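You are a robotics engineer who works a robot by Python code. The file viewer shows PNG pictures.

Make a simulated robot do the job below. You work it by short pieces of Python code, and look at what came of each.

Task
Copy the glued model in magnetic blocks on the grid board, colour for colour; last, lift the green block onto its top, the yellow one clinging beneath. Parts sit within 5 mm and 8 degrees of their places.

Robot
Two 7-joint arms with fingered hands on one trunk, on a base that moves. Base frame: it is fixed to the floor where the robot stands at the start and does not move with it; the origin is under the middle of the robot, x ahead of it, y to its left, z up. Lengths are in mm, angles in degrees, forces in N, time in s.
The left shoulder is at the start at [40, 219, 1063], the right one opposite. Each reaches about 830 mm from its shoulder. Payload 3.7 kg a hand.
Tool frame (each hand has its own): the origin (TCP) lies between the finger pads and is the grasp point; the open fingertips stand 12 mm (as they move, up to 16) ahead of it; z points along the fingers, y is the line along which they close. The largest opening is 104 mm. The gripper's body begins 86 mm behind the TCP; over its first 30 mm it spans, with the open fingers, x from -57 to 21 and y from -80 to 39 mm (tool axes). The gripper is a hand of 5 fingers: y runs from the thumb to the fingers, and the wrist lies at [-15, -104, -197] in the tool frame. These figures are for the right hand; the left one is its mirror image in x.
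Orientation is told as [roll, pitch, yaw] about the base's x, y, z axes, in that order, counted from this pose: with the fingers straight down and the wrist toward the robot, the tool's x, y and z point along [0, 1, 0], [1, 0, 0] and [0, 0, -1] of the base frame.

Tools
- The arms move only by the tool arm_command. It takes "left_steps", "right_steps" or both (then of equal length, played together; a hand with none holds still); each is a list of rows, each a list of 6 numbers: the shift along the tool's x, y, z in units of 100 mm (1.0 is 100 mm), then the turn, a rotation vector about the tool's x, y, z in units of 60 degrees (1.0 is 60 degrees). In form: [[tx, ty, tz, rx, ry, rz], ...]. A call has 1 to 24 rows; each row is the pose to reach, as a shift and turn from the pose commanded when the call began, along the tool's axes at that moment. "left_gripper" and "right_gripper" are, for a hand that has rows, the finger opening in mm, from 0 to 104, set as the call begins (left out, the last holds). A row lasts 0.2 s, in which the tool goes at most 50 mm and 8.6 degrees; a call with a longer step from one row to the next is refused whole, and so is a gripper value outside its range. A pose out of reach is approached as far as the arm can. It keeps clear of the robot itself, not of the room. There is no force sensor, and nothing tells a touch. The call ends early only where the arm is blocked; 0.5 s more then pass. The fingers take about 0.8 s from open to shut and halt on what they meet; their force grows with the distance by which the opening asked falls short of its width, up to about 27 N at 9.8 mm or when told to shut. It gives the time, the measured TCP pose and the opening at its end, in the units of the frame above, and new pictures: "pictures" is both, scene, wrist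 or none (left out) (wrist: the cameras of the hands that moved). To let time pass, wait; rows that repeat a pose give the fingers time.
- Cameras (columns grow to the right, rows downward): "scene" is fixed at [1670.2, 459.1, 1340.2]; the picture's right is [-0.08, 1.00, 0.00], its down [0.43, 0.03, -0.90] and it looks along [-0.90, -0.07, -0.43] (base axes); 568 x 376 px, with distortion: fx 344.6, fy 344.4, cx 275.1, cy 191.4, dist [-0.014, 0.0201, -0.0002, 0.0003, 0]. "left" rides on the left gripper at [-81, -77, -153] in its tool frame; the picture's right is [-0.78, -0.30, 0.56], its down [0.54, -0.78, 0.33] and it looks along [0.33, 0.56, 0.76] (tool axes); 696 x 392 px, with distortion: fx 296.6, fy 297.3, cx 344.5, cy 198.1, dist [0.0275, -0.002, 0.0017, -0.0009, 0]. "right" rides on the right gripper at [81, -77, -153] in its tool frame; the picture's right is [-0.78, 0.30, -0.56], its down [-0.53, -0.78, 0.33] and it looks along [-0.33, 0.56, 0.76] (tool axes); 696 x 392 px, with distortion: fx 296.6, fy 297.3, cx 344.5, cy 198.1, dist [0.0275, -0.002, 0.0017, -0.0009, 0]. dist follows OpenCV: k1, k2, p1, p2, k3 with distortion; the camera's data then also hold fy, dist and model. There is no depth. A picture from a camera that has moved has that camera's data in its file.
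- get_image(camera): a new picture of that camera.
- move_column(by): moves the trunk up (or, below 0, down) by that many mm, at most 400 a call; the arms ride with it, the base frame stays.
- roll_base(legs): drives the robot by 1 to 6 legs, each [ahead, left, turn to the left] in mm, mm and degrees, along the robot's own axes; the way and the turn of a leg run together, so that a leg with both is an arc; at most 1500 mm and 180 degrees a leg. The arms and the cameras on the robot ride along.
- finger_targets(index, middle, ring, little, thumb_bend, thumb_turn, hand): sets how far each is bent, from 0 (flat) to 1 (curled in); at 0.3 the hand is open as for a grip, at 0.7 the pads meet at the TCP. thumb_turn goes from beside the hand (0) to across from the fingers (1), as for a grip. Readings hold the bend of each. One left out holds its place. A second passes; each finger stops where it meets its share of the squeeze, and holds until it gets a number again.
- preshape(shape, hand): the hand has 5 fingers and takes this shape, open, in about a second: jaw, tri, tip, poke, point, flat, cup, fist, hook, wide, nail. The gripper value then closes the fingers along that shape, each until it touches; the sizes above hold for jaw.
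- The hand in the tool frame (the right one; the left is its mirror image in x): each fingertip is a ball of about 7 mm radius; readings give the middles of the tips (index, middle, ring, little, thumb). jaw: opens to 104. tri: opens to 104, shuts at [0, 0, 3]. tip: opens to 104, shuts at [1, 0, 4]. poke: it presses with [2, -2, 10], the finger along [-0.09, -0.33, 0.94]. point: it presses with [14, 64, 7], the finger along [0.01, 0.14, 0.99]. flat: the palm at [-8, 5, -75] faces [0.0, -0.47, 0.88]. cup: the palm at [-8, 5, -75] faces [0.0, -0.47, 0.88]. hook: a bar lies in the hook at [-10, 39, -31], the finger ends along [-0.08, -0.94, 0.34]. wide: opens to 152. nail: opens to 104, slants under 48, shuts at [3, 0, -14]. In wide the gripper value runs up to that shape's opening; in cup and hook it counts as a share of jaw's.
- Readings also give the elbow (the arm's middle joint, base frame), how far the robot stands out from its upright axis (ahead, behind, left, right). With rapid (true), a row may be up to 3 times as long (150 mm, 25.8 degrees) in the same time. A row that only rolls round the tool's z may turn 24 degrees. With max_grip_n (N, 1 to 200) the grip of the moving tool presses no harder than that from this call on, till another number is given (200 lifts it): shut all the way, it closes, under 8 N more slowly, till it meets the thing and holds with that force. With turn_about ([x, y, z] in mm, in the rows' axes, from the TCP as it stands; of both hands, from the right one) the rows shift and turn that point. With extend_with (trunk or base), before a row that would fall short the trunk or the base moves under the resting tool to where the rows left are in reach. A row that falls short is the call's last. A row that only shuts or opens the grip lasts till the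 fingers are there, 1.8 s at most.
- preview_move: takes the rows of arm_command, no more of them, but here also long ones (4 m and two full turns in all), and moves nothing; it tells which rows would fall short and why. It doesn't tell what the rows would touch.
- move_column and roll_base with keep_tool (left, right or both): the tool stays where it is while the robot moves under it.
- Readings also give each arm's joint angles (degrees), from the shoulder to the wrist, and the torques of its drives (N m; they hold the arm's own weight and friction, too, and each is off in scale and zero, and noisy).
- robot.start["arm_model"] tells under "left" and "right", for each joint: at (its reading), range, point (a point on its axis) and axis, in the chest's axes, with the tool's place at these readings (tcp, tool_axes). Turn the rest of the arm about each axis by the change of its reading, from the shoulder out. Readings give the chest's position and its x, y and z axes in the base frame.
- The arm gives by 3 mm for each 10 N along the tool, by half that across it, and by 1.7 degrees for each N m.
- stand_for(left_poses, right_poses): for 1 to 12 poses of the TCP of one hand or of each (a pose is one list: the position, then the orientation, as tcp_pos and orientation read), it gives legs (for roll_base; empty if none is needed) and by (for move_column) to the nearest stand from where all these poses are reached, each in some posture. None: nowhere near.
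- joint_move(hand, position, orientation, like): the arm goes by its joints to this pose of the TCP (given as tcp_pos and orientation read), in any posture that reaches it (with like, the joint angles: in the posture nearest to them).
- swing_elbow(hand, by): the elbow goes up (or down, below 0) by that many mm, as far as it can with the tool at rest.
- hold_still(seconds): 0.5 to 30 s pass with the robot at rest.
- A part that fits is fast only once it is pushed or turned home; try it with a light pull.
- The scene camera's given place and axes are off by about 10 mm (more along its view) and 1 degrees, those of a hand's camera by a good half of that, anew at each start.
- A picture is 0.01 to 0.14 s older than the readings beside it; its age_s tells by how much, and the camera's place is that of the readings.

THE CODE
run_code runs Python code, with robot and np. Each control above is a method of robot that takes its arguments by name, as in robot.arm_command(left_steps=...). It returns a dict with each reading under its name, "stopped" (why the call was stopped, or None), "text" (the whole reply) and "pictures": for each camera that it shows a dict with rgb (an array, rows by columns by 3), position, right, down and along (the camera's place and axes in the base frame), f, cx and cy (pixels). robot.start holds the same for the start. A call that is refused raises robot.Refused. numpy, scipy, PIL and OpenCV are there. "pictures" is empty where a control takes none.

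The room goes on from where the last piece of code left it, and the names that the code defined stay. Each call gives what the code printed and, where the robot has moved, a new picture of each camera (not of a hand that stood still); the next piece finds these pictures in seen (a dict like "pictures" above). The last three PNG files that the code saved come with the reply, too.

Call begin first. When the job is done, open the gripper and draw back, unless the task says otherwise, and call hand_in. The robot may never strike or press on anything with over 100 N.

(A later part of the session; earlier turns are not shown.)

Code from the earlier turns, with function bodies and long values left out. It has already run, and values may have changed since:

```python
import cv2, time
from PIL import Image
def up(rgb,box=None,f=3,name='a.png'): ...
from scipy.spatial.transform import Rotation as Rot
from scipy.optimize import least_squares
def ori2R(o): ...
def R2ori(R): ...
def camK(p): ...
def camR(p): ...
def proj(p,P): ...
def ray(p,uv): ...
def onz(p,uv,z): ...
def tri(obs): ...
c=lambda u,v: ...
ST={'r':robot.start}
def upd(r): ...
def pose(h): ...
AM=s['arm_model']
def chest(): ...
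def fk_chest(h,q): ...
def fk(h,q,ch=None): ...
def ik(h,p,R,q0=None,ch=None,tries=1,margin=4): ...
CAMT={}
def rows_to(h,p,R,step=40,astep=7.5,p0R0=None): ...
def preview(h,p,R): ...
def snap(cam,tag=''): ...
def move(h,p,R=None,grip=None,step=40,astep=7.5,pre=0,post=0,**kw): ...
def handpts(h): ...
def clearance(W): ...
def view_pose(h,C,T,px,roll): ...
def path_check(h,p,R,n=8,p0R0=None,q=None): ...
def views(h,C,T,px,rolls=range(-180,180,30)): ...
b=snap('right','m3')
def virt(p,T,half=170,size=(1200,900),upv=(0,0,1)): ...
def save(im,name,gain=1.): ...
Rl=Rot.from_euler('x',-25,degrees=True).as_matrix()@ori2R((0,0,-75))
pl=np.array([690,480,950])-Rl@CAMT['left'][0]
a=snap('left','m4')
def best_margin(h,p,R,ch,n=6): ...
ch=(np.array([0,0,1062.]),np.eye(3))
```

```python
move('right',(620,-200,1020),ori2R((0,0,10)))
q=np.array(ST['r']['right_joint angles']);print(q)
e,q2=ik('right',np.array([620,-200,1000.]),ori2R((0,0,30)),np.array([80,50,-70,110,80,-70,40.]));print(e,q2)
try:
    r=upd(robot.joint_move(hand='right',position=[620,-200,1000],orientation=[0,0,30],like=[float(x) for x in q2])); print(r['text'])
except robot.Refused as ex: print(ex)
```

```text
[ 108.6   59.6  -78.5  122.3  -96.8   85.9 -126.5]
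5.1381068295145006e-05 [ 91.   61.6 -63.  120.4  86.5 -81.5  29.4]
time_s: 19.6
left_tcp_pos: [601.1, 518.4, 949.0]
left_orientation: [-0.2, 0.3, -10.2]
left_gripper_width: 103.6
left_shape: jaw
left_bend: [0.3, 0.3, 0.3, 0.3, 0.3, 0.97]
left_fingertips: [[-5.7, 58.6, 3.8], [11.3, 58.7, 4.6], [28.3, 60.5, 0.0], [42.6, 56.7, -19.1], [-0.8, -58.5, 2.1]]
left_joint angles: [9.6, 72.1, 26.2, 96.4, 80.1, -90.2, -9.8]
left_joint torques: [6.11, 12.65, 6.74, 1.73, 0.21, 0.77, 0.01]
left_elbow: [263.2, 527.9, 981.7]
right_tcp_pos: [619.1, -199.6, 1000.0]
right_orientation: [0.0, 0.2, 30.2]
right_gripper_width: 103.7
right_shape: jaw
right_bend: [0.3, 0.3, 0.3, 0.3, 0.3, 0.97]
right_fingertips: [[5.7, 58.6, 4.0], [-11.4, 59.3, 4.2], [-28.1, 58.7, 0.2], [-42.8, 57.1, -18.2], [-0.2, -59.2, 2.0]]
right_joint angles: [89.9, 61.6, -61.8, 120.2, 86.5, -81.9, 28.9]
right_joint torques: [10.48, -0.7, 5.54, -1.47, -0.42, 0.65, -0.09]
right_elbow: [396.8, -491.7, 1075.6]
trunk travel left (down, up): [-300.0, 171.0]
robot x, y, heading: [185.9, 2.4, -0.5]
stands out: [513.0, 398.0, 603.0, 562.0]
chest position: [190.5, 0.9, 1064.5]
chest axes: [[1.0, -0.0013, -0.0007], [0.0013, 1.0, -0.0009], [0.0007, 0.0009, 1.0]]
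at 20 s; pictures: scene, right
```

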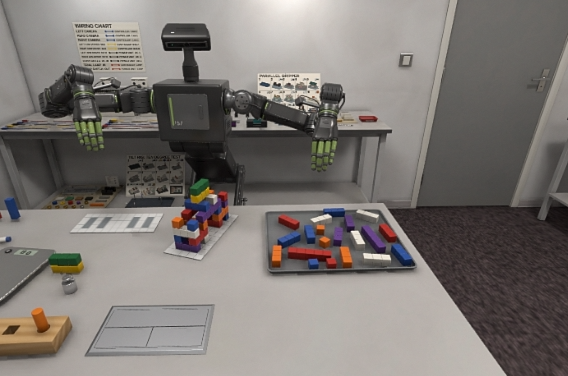

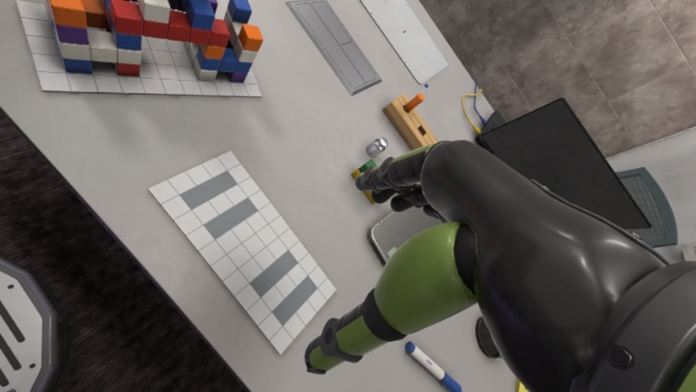

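```python
def safe_move(h,p,o,minclr=20,**kw):
    R=ori2R(o) if np.shape(o)==(3,) else o; p=np.array(p,float)
    e,c,q=path_check(h,p,R,n=6)
    if e>1.0 or c<minclr: print('SKIP',p,R2ori(R),round(e,1),round(c)); return False
    move(h,p,R,**kw); return True
CAL=[snap('right','cal')]
for p,o in[((680,-250,900),(0,0,30)),((700,-230,800),(0,0,10)),((740,-280,820),(0,0,45)),((760,-200,830),(0,0,90)),((730,-150,790),(0,0,96)),((760,-130,900),(0,0,100)),((700,-200,900),(15,0,60)),((660,-220,880),(0,-15,20)),((680,-200,850),(-10,10,6)),((620,-230,900),(0,0,-15))]:
    if safe_move('right',p,o): CAL.append(snap('right','cal'))
def montage(ims,cols=3,f=0.7):
    ims=[cv2.resize(i['rgb'] if isinstance(i,dict) else i,None,fx=f,fy=f,interpolation=cv2.INTER_AREA if f<1 else cv2.INTER_CUBIC) for i in ims]
    while len(ims)%cols: ims.append(np.zeros_like(ims[0]))
    return np.vstack([np.hstack(ims[i:i+cols]) for i in range(0,len(ims),cols)])
save(montage(CAL),'a.png')
```

```text
at 35 s; pictures: scene, right, a.png
```

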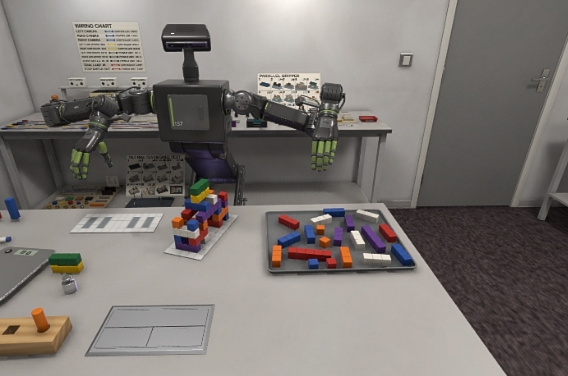

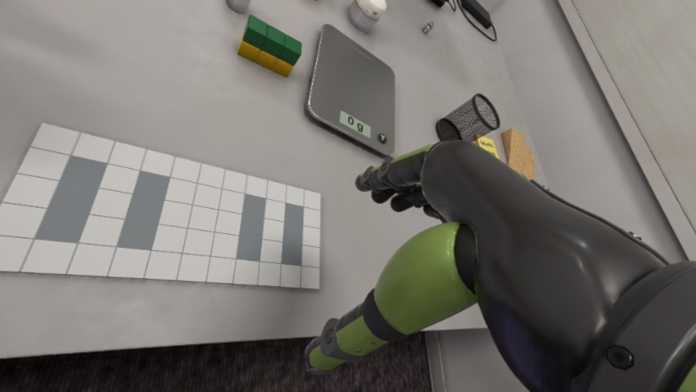

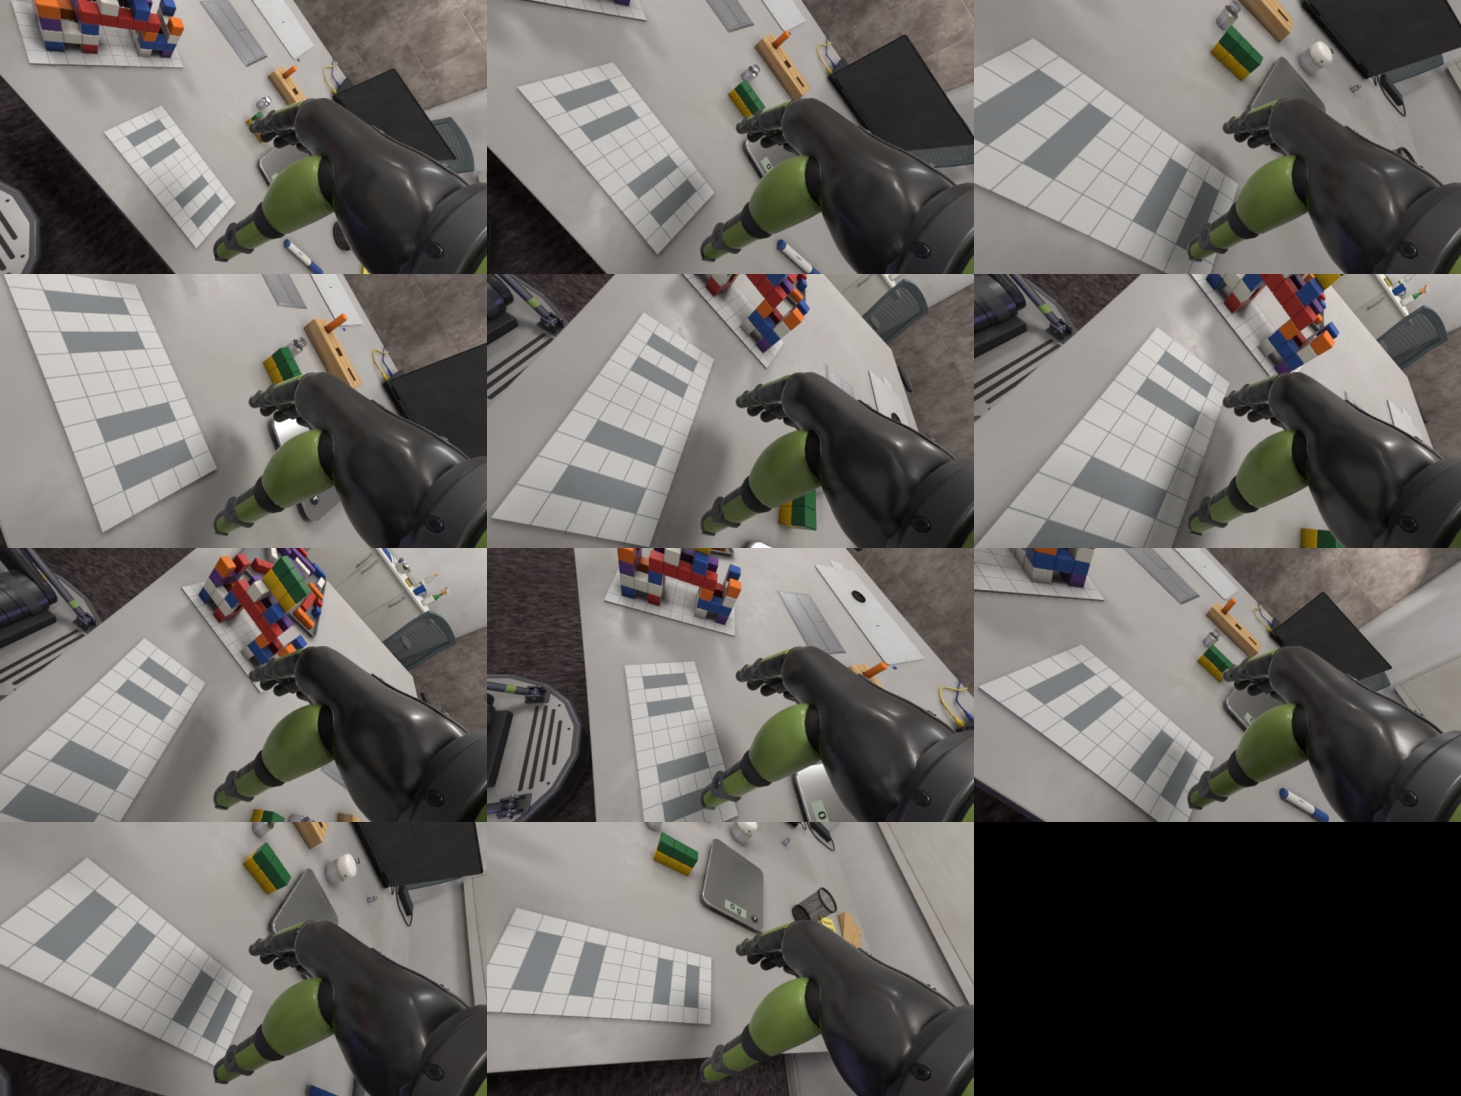

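```python
from scipy.ndimage import map_coordinates, gaussian_filter
def Rz(a): return Rot.from_euler('z',a,degrees=True).as_matrix()
def corr(p,x):
    """camera with mount correction x (shift in cam axes, rotvec deg in cam axes)"""
    q=dict(p);R=camR(p);q['position']=p['position']+R@x[:3];R=R@Rot.from_rotvec(np.radians(x[3:6])).as_matrix()
    q['right'],q['down'],q['along']=R.T; return q
def fproj(p,W):
    X=(np.asarray(W,float)-p['position'])@camR(p); x=X[...,0]/X[...,2];y=X[...,1]/X[...,2]
    k1,k2,p1,p2,k3=p['dist'];r2=x*x+y*y;k=1+k1*r2+k2*r2*r2
    return np.stack([(x*k+2*p1*x*y+p2*(r2+2*x*x))*p['f']+p['cx'],(y*k+p1*(r2+2*y*y)+2*p2*x*y)*p['fy']+p['cy']],-1)
def b2w(B,Q):
    Q=np.asarray(Q,float); return Q@Rz(B[3]).T+B[:3]
HM=np.zeros((392,696),'u1')
cv2.fillPoly(HM,[np.array([(300,380),(300,335),(370,280),(400,225),(365,205),(350,180),(380,150),(450,135),(520,165),(696,250),(696,392),(300,392)])],1)
def topview(p,B,xr,yr,res=2,z=0):
    xs=np.arange(xr[1],xr[0],-1/res);ys=np.arange(yr[1],yr[0],-1/res)
    Y,X=np.meshgrid(ys,xs); uv=fproj(p,b2w(B,np.stack([X,Y,X*0+z],-1))).astype('f4')
    return cv2.remap(p['rgb'],uv[...,0],uv[...,1],cv2.INTER_CUBIC),uv,X,Y
def grid_obs(p,B,mask=None,rng=5,pitch=25.):
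    g=p['rgb'].astype(float).mean(2); sat=np.ptp(p['rgb'].astype(float),axis=2); obs=[]
    if mask is None: mask=HM if p['cam']=='right' else HM[:,::-1]
    grey=lambda i,j:i in(1,3,7,9) and 1<=j<=3
    t=np.arange(-rng-2,rng+2.01,.25); w=np.linspace(-4,4,9)
    segs=[]
    for i in range(11):
        for j in range(5):
            if i<10: segs.append((1,(j-2)*pitch,(i-4.5)*pitch,grey(i,j),grey(i+1,j)))
            if j<4: segs.append((0,(j-1.5)*pitch,(i-5)*pitch,grey(i,j),grey(i,j+1)))
    for ax,x,y,g1,g2 in segs:
        if g1 or g2: continue
        Q=np.zeros((len(t),len(w),3));Q[...,0]=x;Q[...,1]=y;Q[...,ax]+=t[:,None];Q[...,1-ax]+=w[None]
        uv=fproj(p,b2w(B,Q))
        if uv[...,0].min()<2 or uv[...,0].max()>693 or uv[...,1].min()<2 or uv[...,1].max()>389: continue
        ii=uv[...,1].astype(int),uv[...,0].astype(int)
        if mask[ii].any() or sat[ii].max()>35: continue
        pr=map_coordinates(g,[uv[...,1],uv[...,0]],order=3,prefilter=False).mean(1)
        d=pr[8:-8]-(pr[:-16]+pr[16:])/2; k=d.argmin()
        if k in(0,len(d)-1) or d[k]>-4 or abs(pr[k]-pr[k+16])>1.0*abs(d[k]): continue
        o=t[8+k]+.25*(d[k-1]-d[k+1])/(2*(d[k-1]-2*d[k]+d[k+1]))
        q=np.array([x,y,0.]);q[ax]+=o
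        obs.append((ax,(x,y)[ax]/pitch,*fproj(p,b2w(B,q))))
    return np.array(obs)
def grid_res(p,B,ob,pitch=25.):
    W=onz(p,ob[:,2:4],B[2]); Q=(W-B[:3])@Rz(B[3]); return Q[np.arange(len(ob)),ob[:,0].astype(int)]-ob[:,1]*pitch
B=np.array([677,-167,724,6.])
ims=[topview(p,B,(-90,90),(-160,160),1.5)[0] for p in CAL]
for im in ims:
    cv2.rectangle(im,(int(22.5*1.5),int(27.5*1.5)),(int(297.5*1.5),int(152.5*1.5)),(255,0,0),1)
save(montage(ims,3,1),'a.png')
```

```text
at 35 s; pictures: a.png
```

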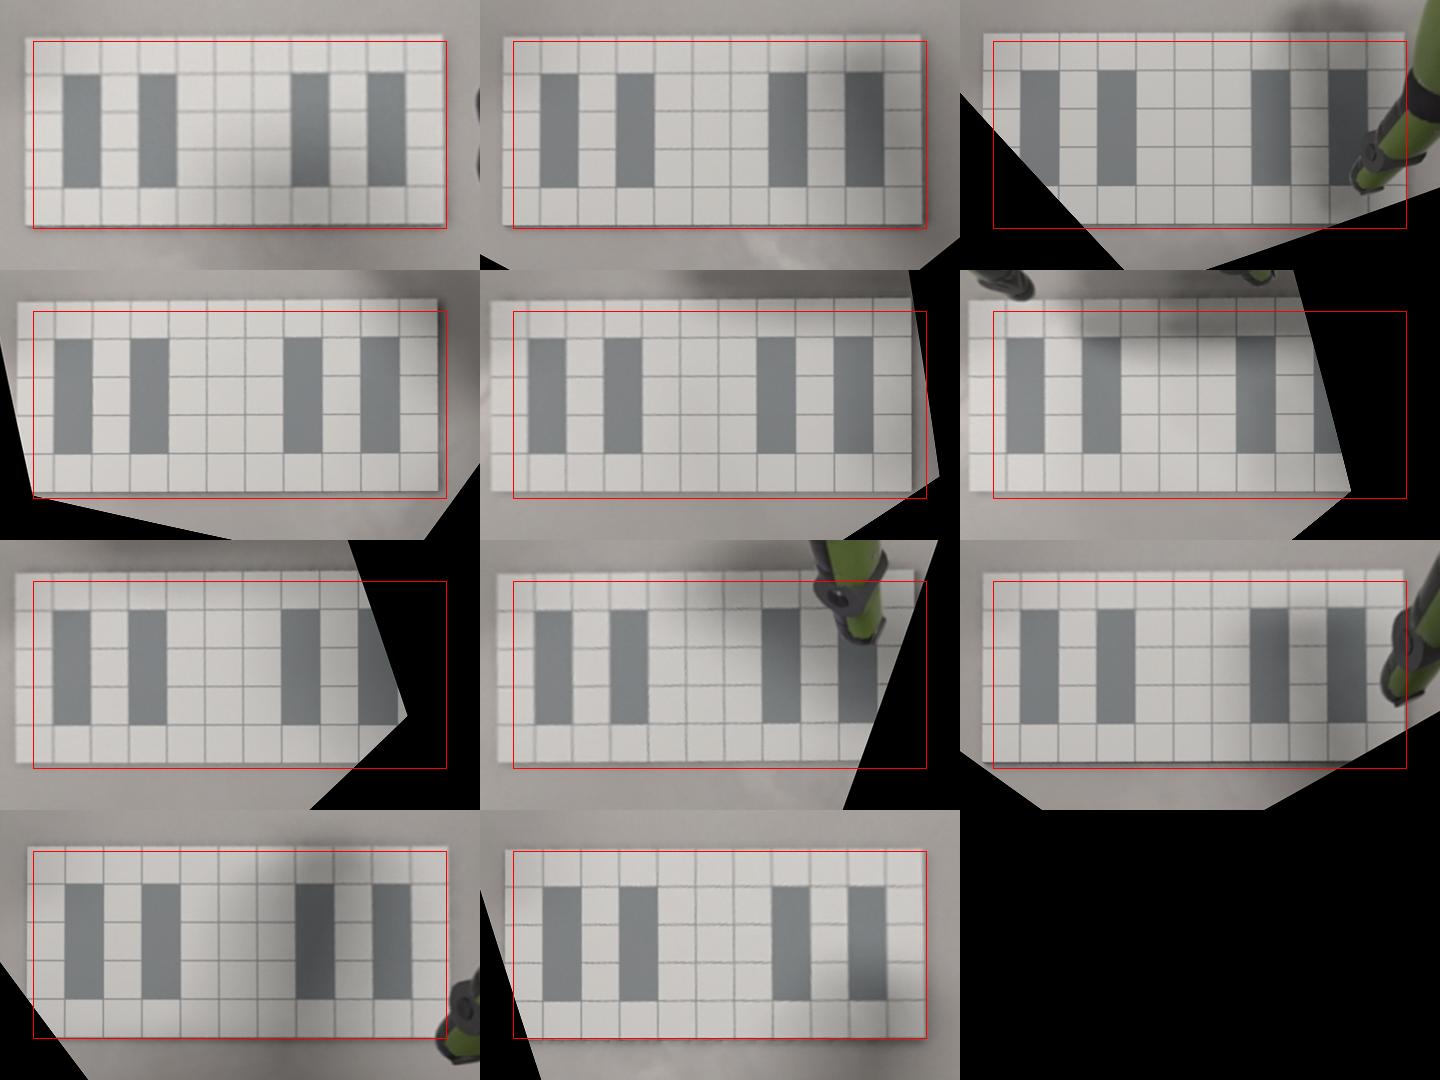

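```python
B=np.array([680,-161,724,6.]); XC=np.zeros(6); PIT=25.4
for it,rg_ in enumerate([8,6,4,3]):
    OB=[grid_obs(corr(p,XC),B,rng=rg_,pitch=PIT) for p in CAL]
    def f(x): return np.concatenate([grid_res(corr(p,x[:6]),x[6:10],ob,x[10]) for p,ob in zip(CAL,OB) if len(ob)])
    o=least_squares(f,np.r_[XC,B,PIT],loss='soft_l1',f_scale=0.7)
    XC=o.x[:6];B=o.x[6:10];PIT=o.x[10]; print([len(x) for x in OB],np.round(o.x,2).tolist(),np.std(o.fun))
for p,ob in zip(CAL,OB):
    rr=grid_res(corr(p,XC),B,ob,PIT); print(np.array(p['right_tcp_pos']),np.array(p['right_orientation']),'mean',round(rr[ob[:,0]==0].mean(),2),round(rr[ob[:,0]==1].mean(),2),'sd',round(rr[ob[:,0]==0].std(),2),round(rr[ob[:,0]==1].std(),2), 'camtool',ori2R(p['right_orientation']).T@(p['position']-p['right_tcp_pos']))
```

```text
[54, 54, 45, 54, 33, 24, 46, 44, 49, 50, 53] [-6.0, 1.07, -5.61, 0.61, 0.71, 0.59, 676.42, -157.37, 733.81, 5.82, 24.94] 0.5525906107937096
[54, 54, 45, 53, 54, 47, 46, 44, 49, 51, 53] [-6.28, 1.09, -5.4, 0.61, 0.71, 0.58, 676.27, -157.29, 733.82, 5.82, 24.92] 0.5429466610500804
[54, 54, 45, 53, 54, 47, 47, 44, 49, 52, 53] [-6.29, 1.09, -5.39, 0.61, 0.71, 0.59, 676.28, -157.29, 733.85, 5.82, 24.92] 0.543263910845318
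[54, 54, 45, 53, 54, 47, 47, 44, 49, 52, 53] [-6.29, 1.09, -5.39, 0.61, 0.71, 0.59, 676.28, -157.29, 733.85, 5.82, 24.92] 0.5432621475810324
[ 619.1 -199.6 1000. ] [ 0.   0.2 30.2] mean -0.06 -0.13 sd 0.11 0.18 camtool [  80.7  -77.2 -152.3]
[ 679.8 -251.1  900.8] [-0.2 -0.1 29.6] mean -1.11 -0.05 sd 0.09 0.1 camtool [  81.1  -77.6 -151.8]
[ 701.7 -229.   798.5] [ 0.4  0.1 10.1] mean 0.28 0.26 sd 0.15 0.34 camtool [  81.3  -76.1 -152.5]
[ 739.6 -279.9  820.4] [ 0.   0.  45.4] mean 0.16 -0.11 sd 0.09 0.14 camtool [  81.6  -77.5 -152.2]
[ 761.  -198.9  831.2] [ 0.   0.1 89.7] mean 0.54 0.37 sd 0.1 0.3 camtool [  83.5  -77.6 -152.3]
[ 727.8 -150.2  788.5] [ 0.   0.2 95.9] mean -0.13 -0.03 sd 0.11 0.08 camtool [  81.8  -77.1 -152. ]
[ 760.9 -130.5  900.9] [ -0.1  -0.2 100.2] mean -0.18 -0.63 sd 0.07 0.09 camtool [  82.4  -77.4 -152.1]
[ 699.7 -200.3  899.8] [14.7 -0.1 59.8] mean 0.77 1.55 sd 0.14 0.14 camtool [  82.2  -75.9 -152. ]
[ 660.2 -221.1  880.8] [  0.3 -14.8  20.1] mean -0.59 0.32 sd 0.04 0.14 camtool [  82.   -78.7 -151.5]
[ 680.3 -199.8  848.9] [-10.4  10.2   5.9] mean -0.27 -0.29 sd 0.08 0.18 camtool [  80.2  -77.8 -151.2]
[ 621.  -230.6  898.7] [  0.1  -0.6 -15.1] mean 0.46 -0.36 sd 0.15 0.12 camtool [  79.9  -77.9 -152.9]
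at 35 s; pictures: none, as the robot has not moved
```

```python
o=least_squares(lambda x:f(np.r_[x,25.]),np.r_[XC,B],loss='soft_l1',f_scale=0.7);XC=o.x[:6];B=o.x[6:10];print(np.round(o.x,2).tolist())
XCAM={'right':XC.copy(),'left':np.zeros(6)}
def grip(h,w,n=3,**kw):
    return upd(robot.arm_command(**{h+'_steps':[[0.]*6]*n,h+'_gripper':float(w)},**kw))
move('right',(620,-150,950),ori2R((0,0,6)))
ims=[]
for sh in('tri','tip','jaw'):
    upd(robot.preshape(shape=sh,hand='right'))
    for w in(90,45,25):
        r=grip('right',w); print(sh,w,r['right_gripper_width'],r['right_bend'],r['right_fingertips'])
        if w<90: ims.append(snap('right'))
save(montage(ims,2,1),'a.png')
```

```text
[-6.07, 1.17, -5.91, 0.62, 0.7, 0.59, 676.27, -157.26, 733.69, 5.83]
tri 90 90.6 [0.35, 0.35, 0.95, 0.96, 0.35, 0.98] [[8.7, 52.3, 3.6], [-8.8, 52.6, 4.5], [-25.2, -6.6, -55.8], [-37.2, -8.5, -62.1], [-0.2, -53.4, 3.0]]
tri 45 43.1 [0.53, 0.53, 0.95, 0.96, 0.53, 1.0] [[7.4, 29.1, 3.7], [-9.3, 29.0, 3.8], [-25.2, -6.5, -55.2], [-36.4, -8.1, -62.2], [-0.2, -30.5, 3.4]]
tri 25 24.0 [0.6, 0.6, 0.95, 0.96, 0.61, 1.0] [[8.5, 19.0, 3.8], [-8.8, 20.2, 5.1], [-25.2, -6.5, -55.2], [-36.7, -9.0, -61.1], [0.3, -21.2, 3.2]]
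tip 90 87.4 [0.37, 0.94, 0.96, 0.97, 0.37, 0.99] [[0.4, 48.1, 5.8], [-9.3, -4.0, -48.9], [-25.6, -6.8, -56.7], [-35.3, -7.8, -62.4], [-0.6, -47.8, 3.4]]
tip 45 43.2 [0.52, 0.93, 0.95, 0.96, 0.53, 1.0] [[0.1, 29.7, 3.5], [-9.4, -3.6, -46.4], [-25.1, -6.5, -55.4], [-36.9, -7.6, -62.3], [0.5, -30.9, 3.3]]
tip 25 23.3 [0.59, 0.93, 0.95, 0.96, 0.61, 1.0] [[0.2, 20.0, 4.1], [-8.1, -3.6, -47.1], [-25.1, -6.5, -55.4], [-36.9, -7.6, -62.3], [0.2, -19.9, 3.1]]
jaw 90 92.8 [0.35, 0.35, 0.35, 0.37, 0.34, 0.98] [[6.7, 51.7, 4.3], [-10.9, 52.2, 3.9], [-26.9, 52.5, -0.3], [-43.1, 52.4, -16.9], [0.6, -52.3, 4.1]]
jaw 45 45.0 [0.53, 0.53, 0.53, 0.53, 0.52, 1.0] [[5.9, 29.2, 3.8], [-11.3, 30.0, 3.7], [-26.8, 30.1, -0.1], [-42.2, 31.8, -12.6], [0.0, -30.2, 2.7]]
jaw 25 25.6 [0.61, 0.61, 0.6, 0.6, 0.6, 1.0] [[6.9, 20.4, 4.0], [-10.1, 20.2, 3.6], [-26.4, 20.0, -0.1], [-42.6, 21.4, -11.9], [-0.8, -19.7, 3.6]]
at 51 s; pictures: scene, right, a.png
```

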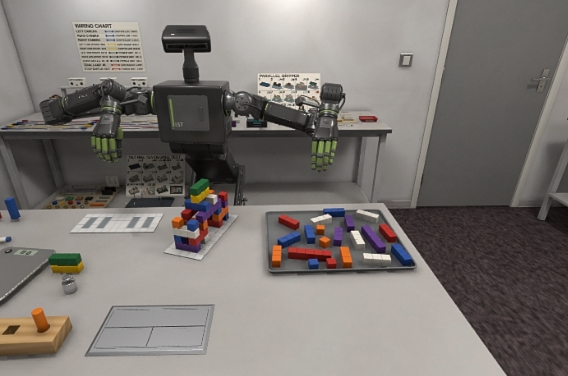

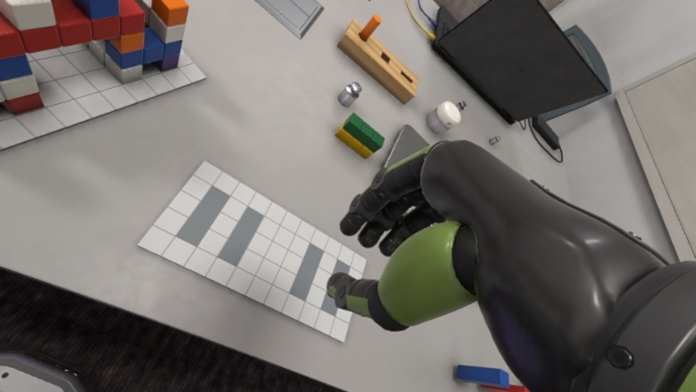

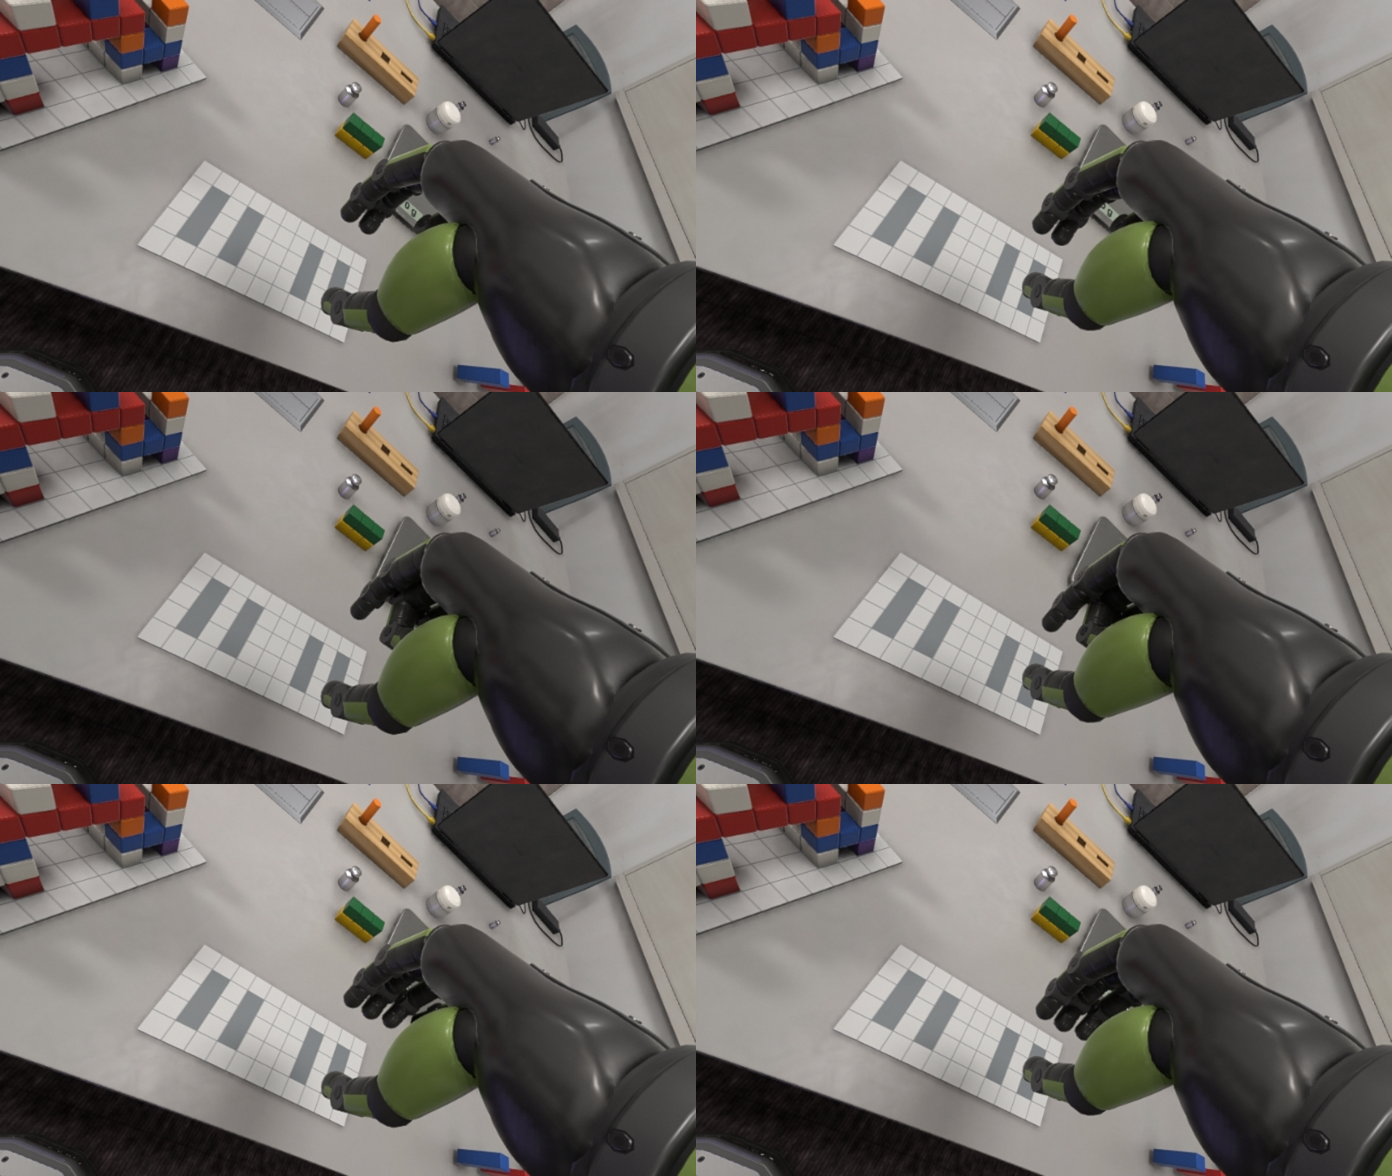

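```python
upd(robot.preshape(shape='tri',hand='right')); grip('right',38)
move('right',(600,20,980),ori2R((0,0,0)))
BOXES=[((560,40,700),(870,260,912)),((450,-60,960),(680,110,1250))]
for C in[(600,270,1040),(600,290,1080)]:
    for px in[(500,110),(560,190)]:
        print(C,px); views('left',C,(600,20,1000),px,range(-90,100,30))
```

```text
(600, 270, 1040) (500, 110)
(600, 270, 1040) (560, 190)
(600, 290, 1080) (500, 110)
(600, 290, 1080) (560, 190)
at 56 s; pictures: scene, right
```

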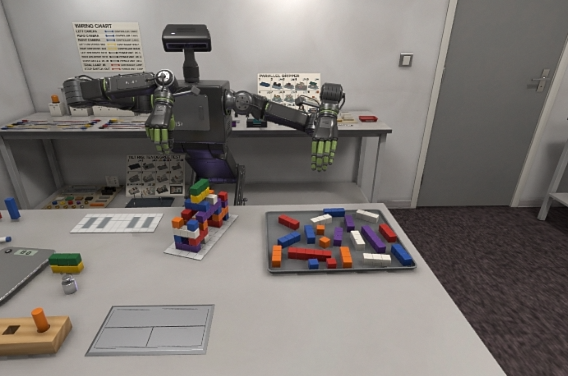

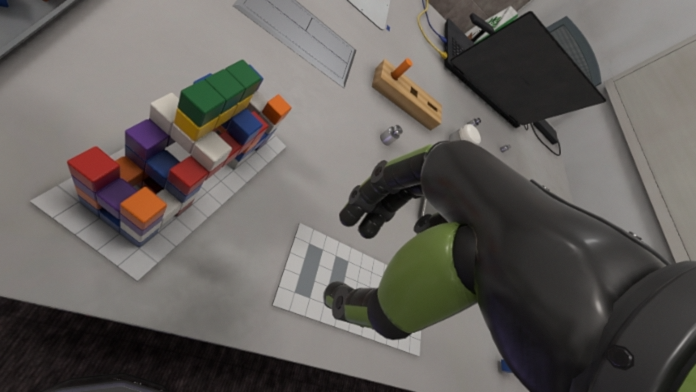

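```python
for C in[(560,350,1100),(580,380,1060)]:
    for px in[(500,110),(590,160)]:
        print(C,px); views('left',C,(600,20,1000),px,range(-90,100,30))
```

```text
(560, 350, 1100) (500, 110)
-90 [494.8 221.5 980. ] [-84.5  43.9 -22.7] clr 33 30 ik 0.0 [  1.2  62.6  17.5 118.3 126.9 -85.6  70.9]
0 [654.3 240.7 980.2] [-31.7 -26.3 -44.3] clr 32 32 ik 0.0 [ 38.2  44.5  -0.4  93.8 106.9 -86.7 -14.3]
30 [ 685.2  229.7 1029. ] [ -1.  -39.2 -70.1] clr 51 51 ik 0.0 [ 47.   40.3  -1.1  90.6 107.  -86.3 -39.1]
60 [ 687.1  212.9 1085.3] [  35.8  -37.6 -102.3] clr 35 35 ik 0.0 [ 52.7  37.4   0.1  92.2 109.5 -86.6 -61.6]
(560, 350, 1100) (590, 160)
0 [ 688.8  247.7 1009.9] [-32.8 -37.3 -33.1] clr 47 47 ik 0.0 [ 35.   41.7   5.8  96.1 102.9 -75.6 -14.2]
30 [ 701.8  230.4 1072. ] [  1.7 -53.6 -67. ] clr 65 65 ik 0.0 [ 44.3  36.1   6.1  92.  108.  -77.6 -40.2]
60 [ 681.   210.1 1130.9] [  48.4  -49.7 -113.3] clr 41 41 ik 0.0 [ 51.1  31.5   8.1  91.9 114.1 -82.7 -62.9]
90 [ 632.1  192.  1170.9] [  75.4  -29.5 -139.8] clr 29 29 ik 0.0 [ 55.   27.5  11.4  96.1 120.4 -90.3 -82.2]
(580, 380, 1060) (500, 110)
30 [ 697.5  243.9 1006.6] [ -3.3 -46.3 -72.3] clr 41 41 ik 0.0 [ 44.8  36.2   3.   81.3 110.9 -90.  -48.3]
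60 [ 698.   234.3 1064.7] [  39.2  -44.4 -108.3] clr 62 62 ik 0.0 [ 49.3  33.7   5.9  83.9 113.5 -90.9 -70. ]
90 [ 669.   224.3 1114.9] [  69.8  -27.7 -131.8] clr 55 55 ik 0.0 [ 50.7  31.2  11.   90.6 117.2 -93.5 -89.9]
(580, 380, 1060) (590, 160)
0 [702.5 259.  985.5] [-40.2 -41.8 -32. ] clr 34 34 ik 0.0 [ 34.3  36.4   8.7  86.  107.8 -79.4 -24. ]
30 [ 713.8  249.  1049.4] [ -2.4 -60.5 -67.3] clr 73 73 ik 0.0 [ 42.9  31.5  10.7  82.3 112.7 -82.5 -48.8]
60 [ 691.4  237.6 1110.1] [  55.   -55.9 -122.3] clr 77 77 ik 0.0 [ 48.9  27.6  14.2  83.2 118.3 -88.6 -70. ]
90 [ 641.1  228.  1151.3] [  82.7  -33.3 -147.4] clr 71 71 ik 0.0 [ 52.1  24.   18.8  88.4 124.3 -96.7 -88. ]
at 56 s; pictures: none, as the robot has not moved
```

```python
p,R=view_pose('left',(560,350,1100),(600,20,1000),(500,110),30)
move('left',p,R)
a=snap('left','hand')
pr,Rr=pose('right')
v=virt(a,pr+Rr@np.array([0,0,-50]),half=130)
im=v['rgb'].copy()
for t in ST['r']['right_fingertips']:
    u=proj(v,pr+Rr@np.array(t))[0]; cv2.circle(im,tuple(map(int,u)),3,(255,0,0),-1)
for y in(-37.5,-12.5,12.5,37.5):
    u=proj(v,[pr+Rr@np.array([0,y,z]) for z in(-12.5,12.5)]).astype(int); cv2.line(im,tuple(map(int,u[0])),tuple(map(int,u[1])),(0,255,255),1)
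save(im,'a.png',1.5)
```

```text
at 58 s; pictures: scene, left, a.png
```

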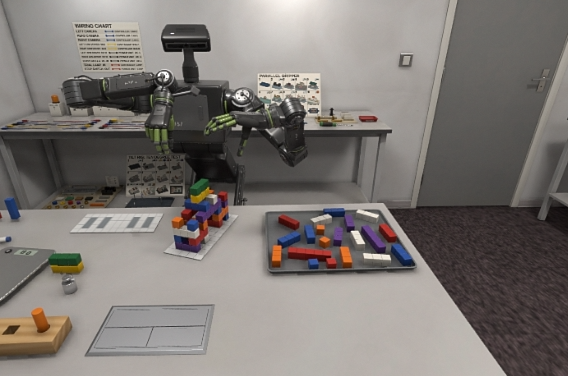

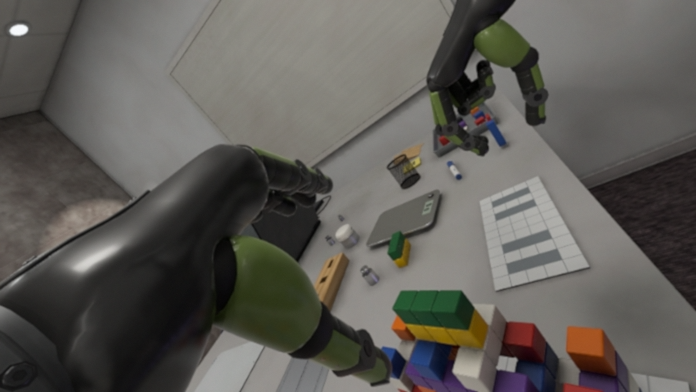

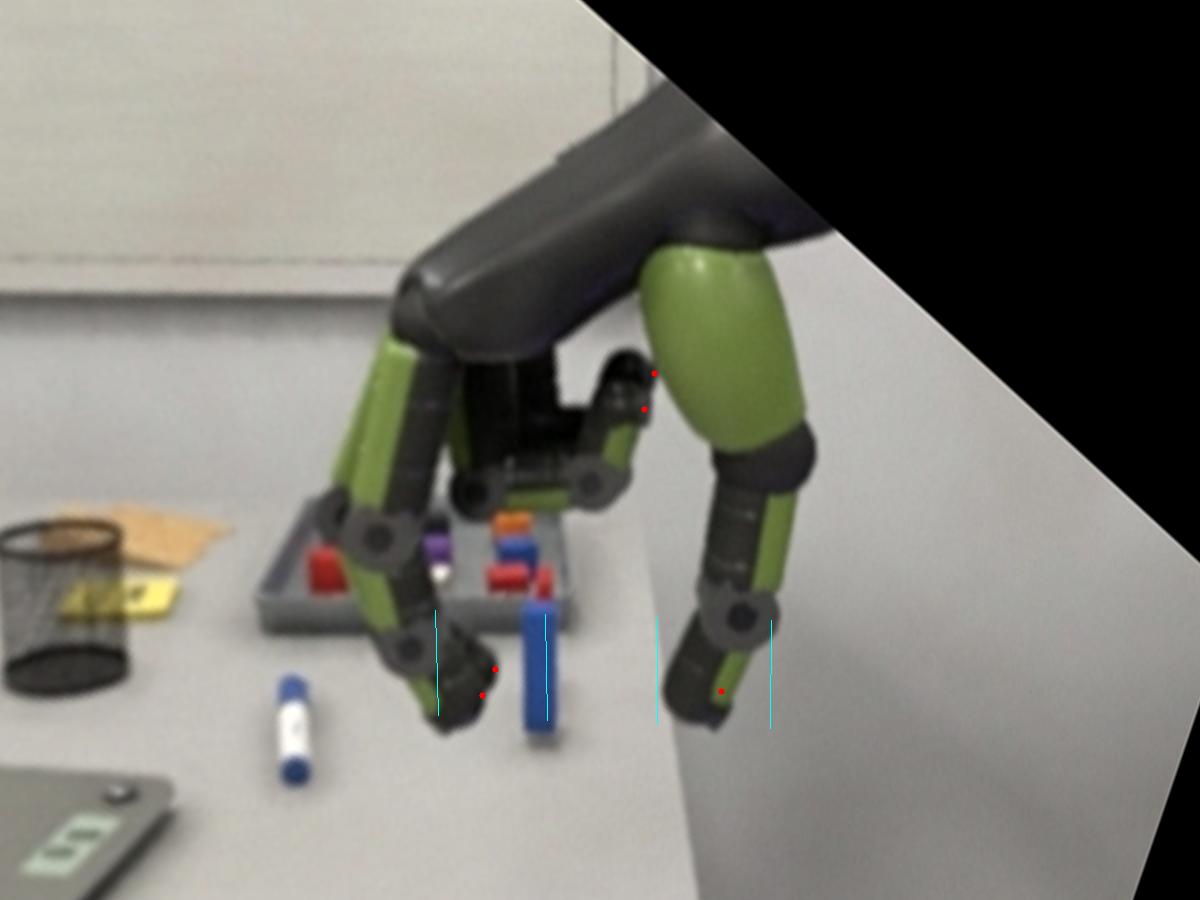

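```python
move('left',(600,420,1030),ori2R((0,0,-30)))
move('left',(500,420,1030),ori2R((0,0,-30)))
move('right',(620,-150,1000),ori2R((0,0,6)))
BOXES=[((560,40,700),(870,260,912))]
def base(): return np.array(ST['r']['robot x, y, heading'],float)
def goto_base(x,y,th=None,**kw):
    b=base(); d=Rz(-b[2])[:2,:2]@(np.array([x,y])-b[:2])
    t=0. if th is None else th-b[2]
    r=upd(robot.roll_base(legs=[[float(d[0]),float(d[1]),float(t)]],**kw)); print('base',base(),'out',r['stands out']); return r
goto_base(170,350,0)
TR=[snap('right','tray')]
goto_base(160,720,0)
TR.append(snap('right','tray'))
save(montage(TR,1,1.5),'a.png')
```

```text
base [165.1 345.5   0.4] out [496.0, 399.0, 590.0, 516.0]
base [165.3 719.   -0.3] out [496.0, 399.0, 589.0, 519.0]
at 68 s; pictures: scene, right, left, a.png
```

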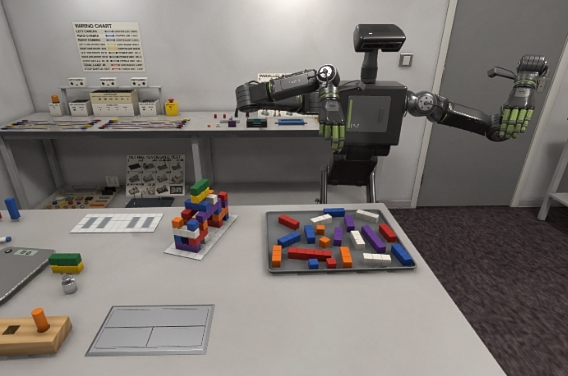

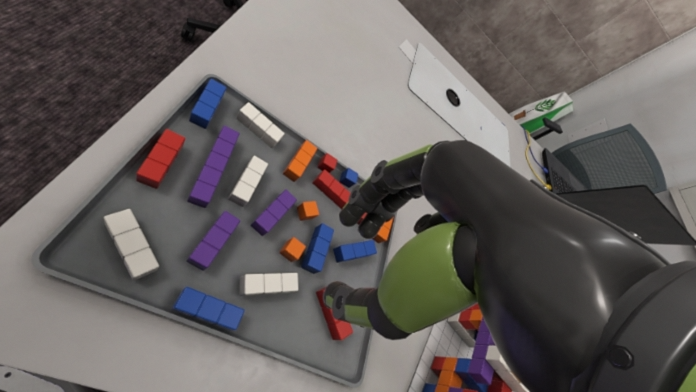

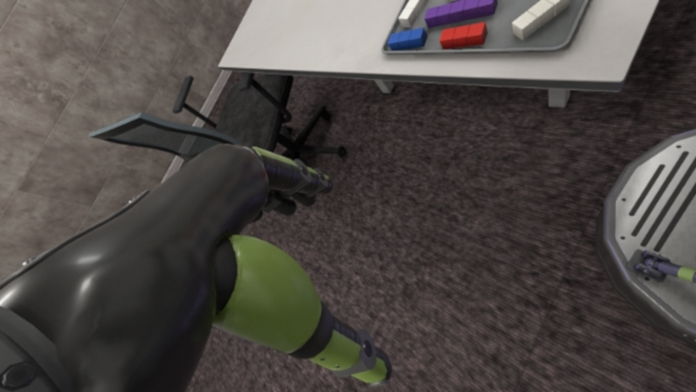

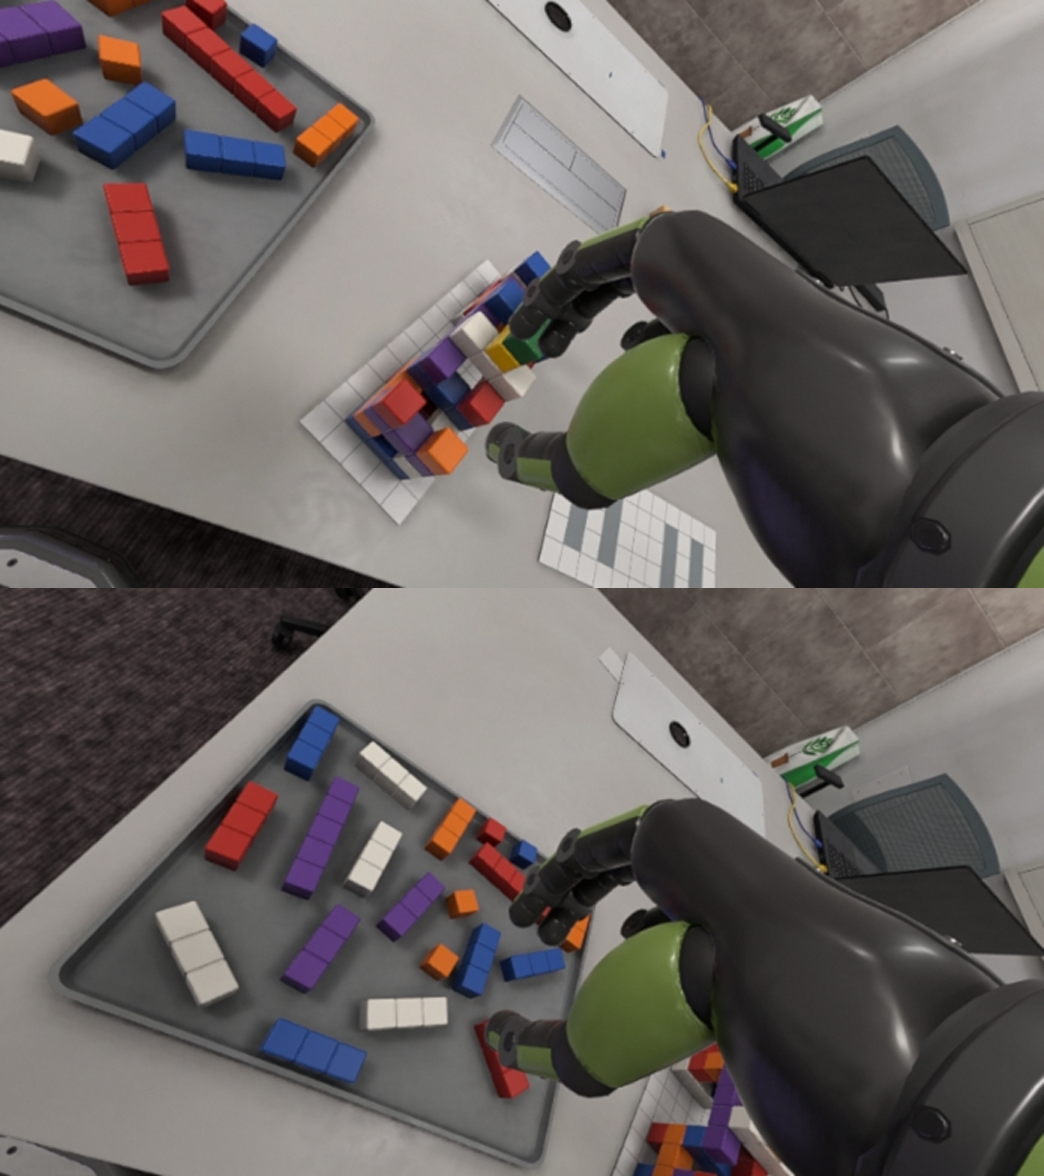

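```python
def cc(p): return corr(p,XCAM[p['cam']])
for p,o in[((760,440,980),(0,0,6)),((780,400,880),(0,0,30)),((760,600,880),(0,0,6)),((650,450,880),(0,0,6))]:
    if safe_move('right',p,o): TR.append(snap('right','tray'))
TB=np.array([720,560,733,6.])
ims=[topview(cc(p),TB,(-210,210),(-250,250),1.4,z=25)[0] for p in TR]
save(montage(ims,2,1),'a.png')
```

```text
at 75 s; pictures: scene, right, a.png
```

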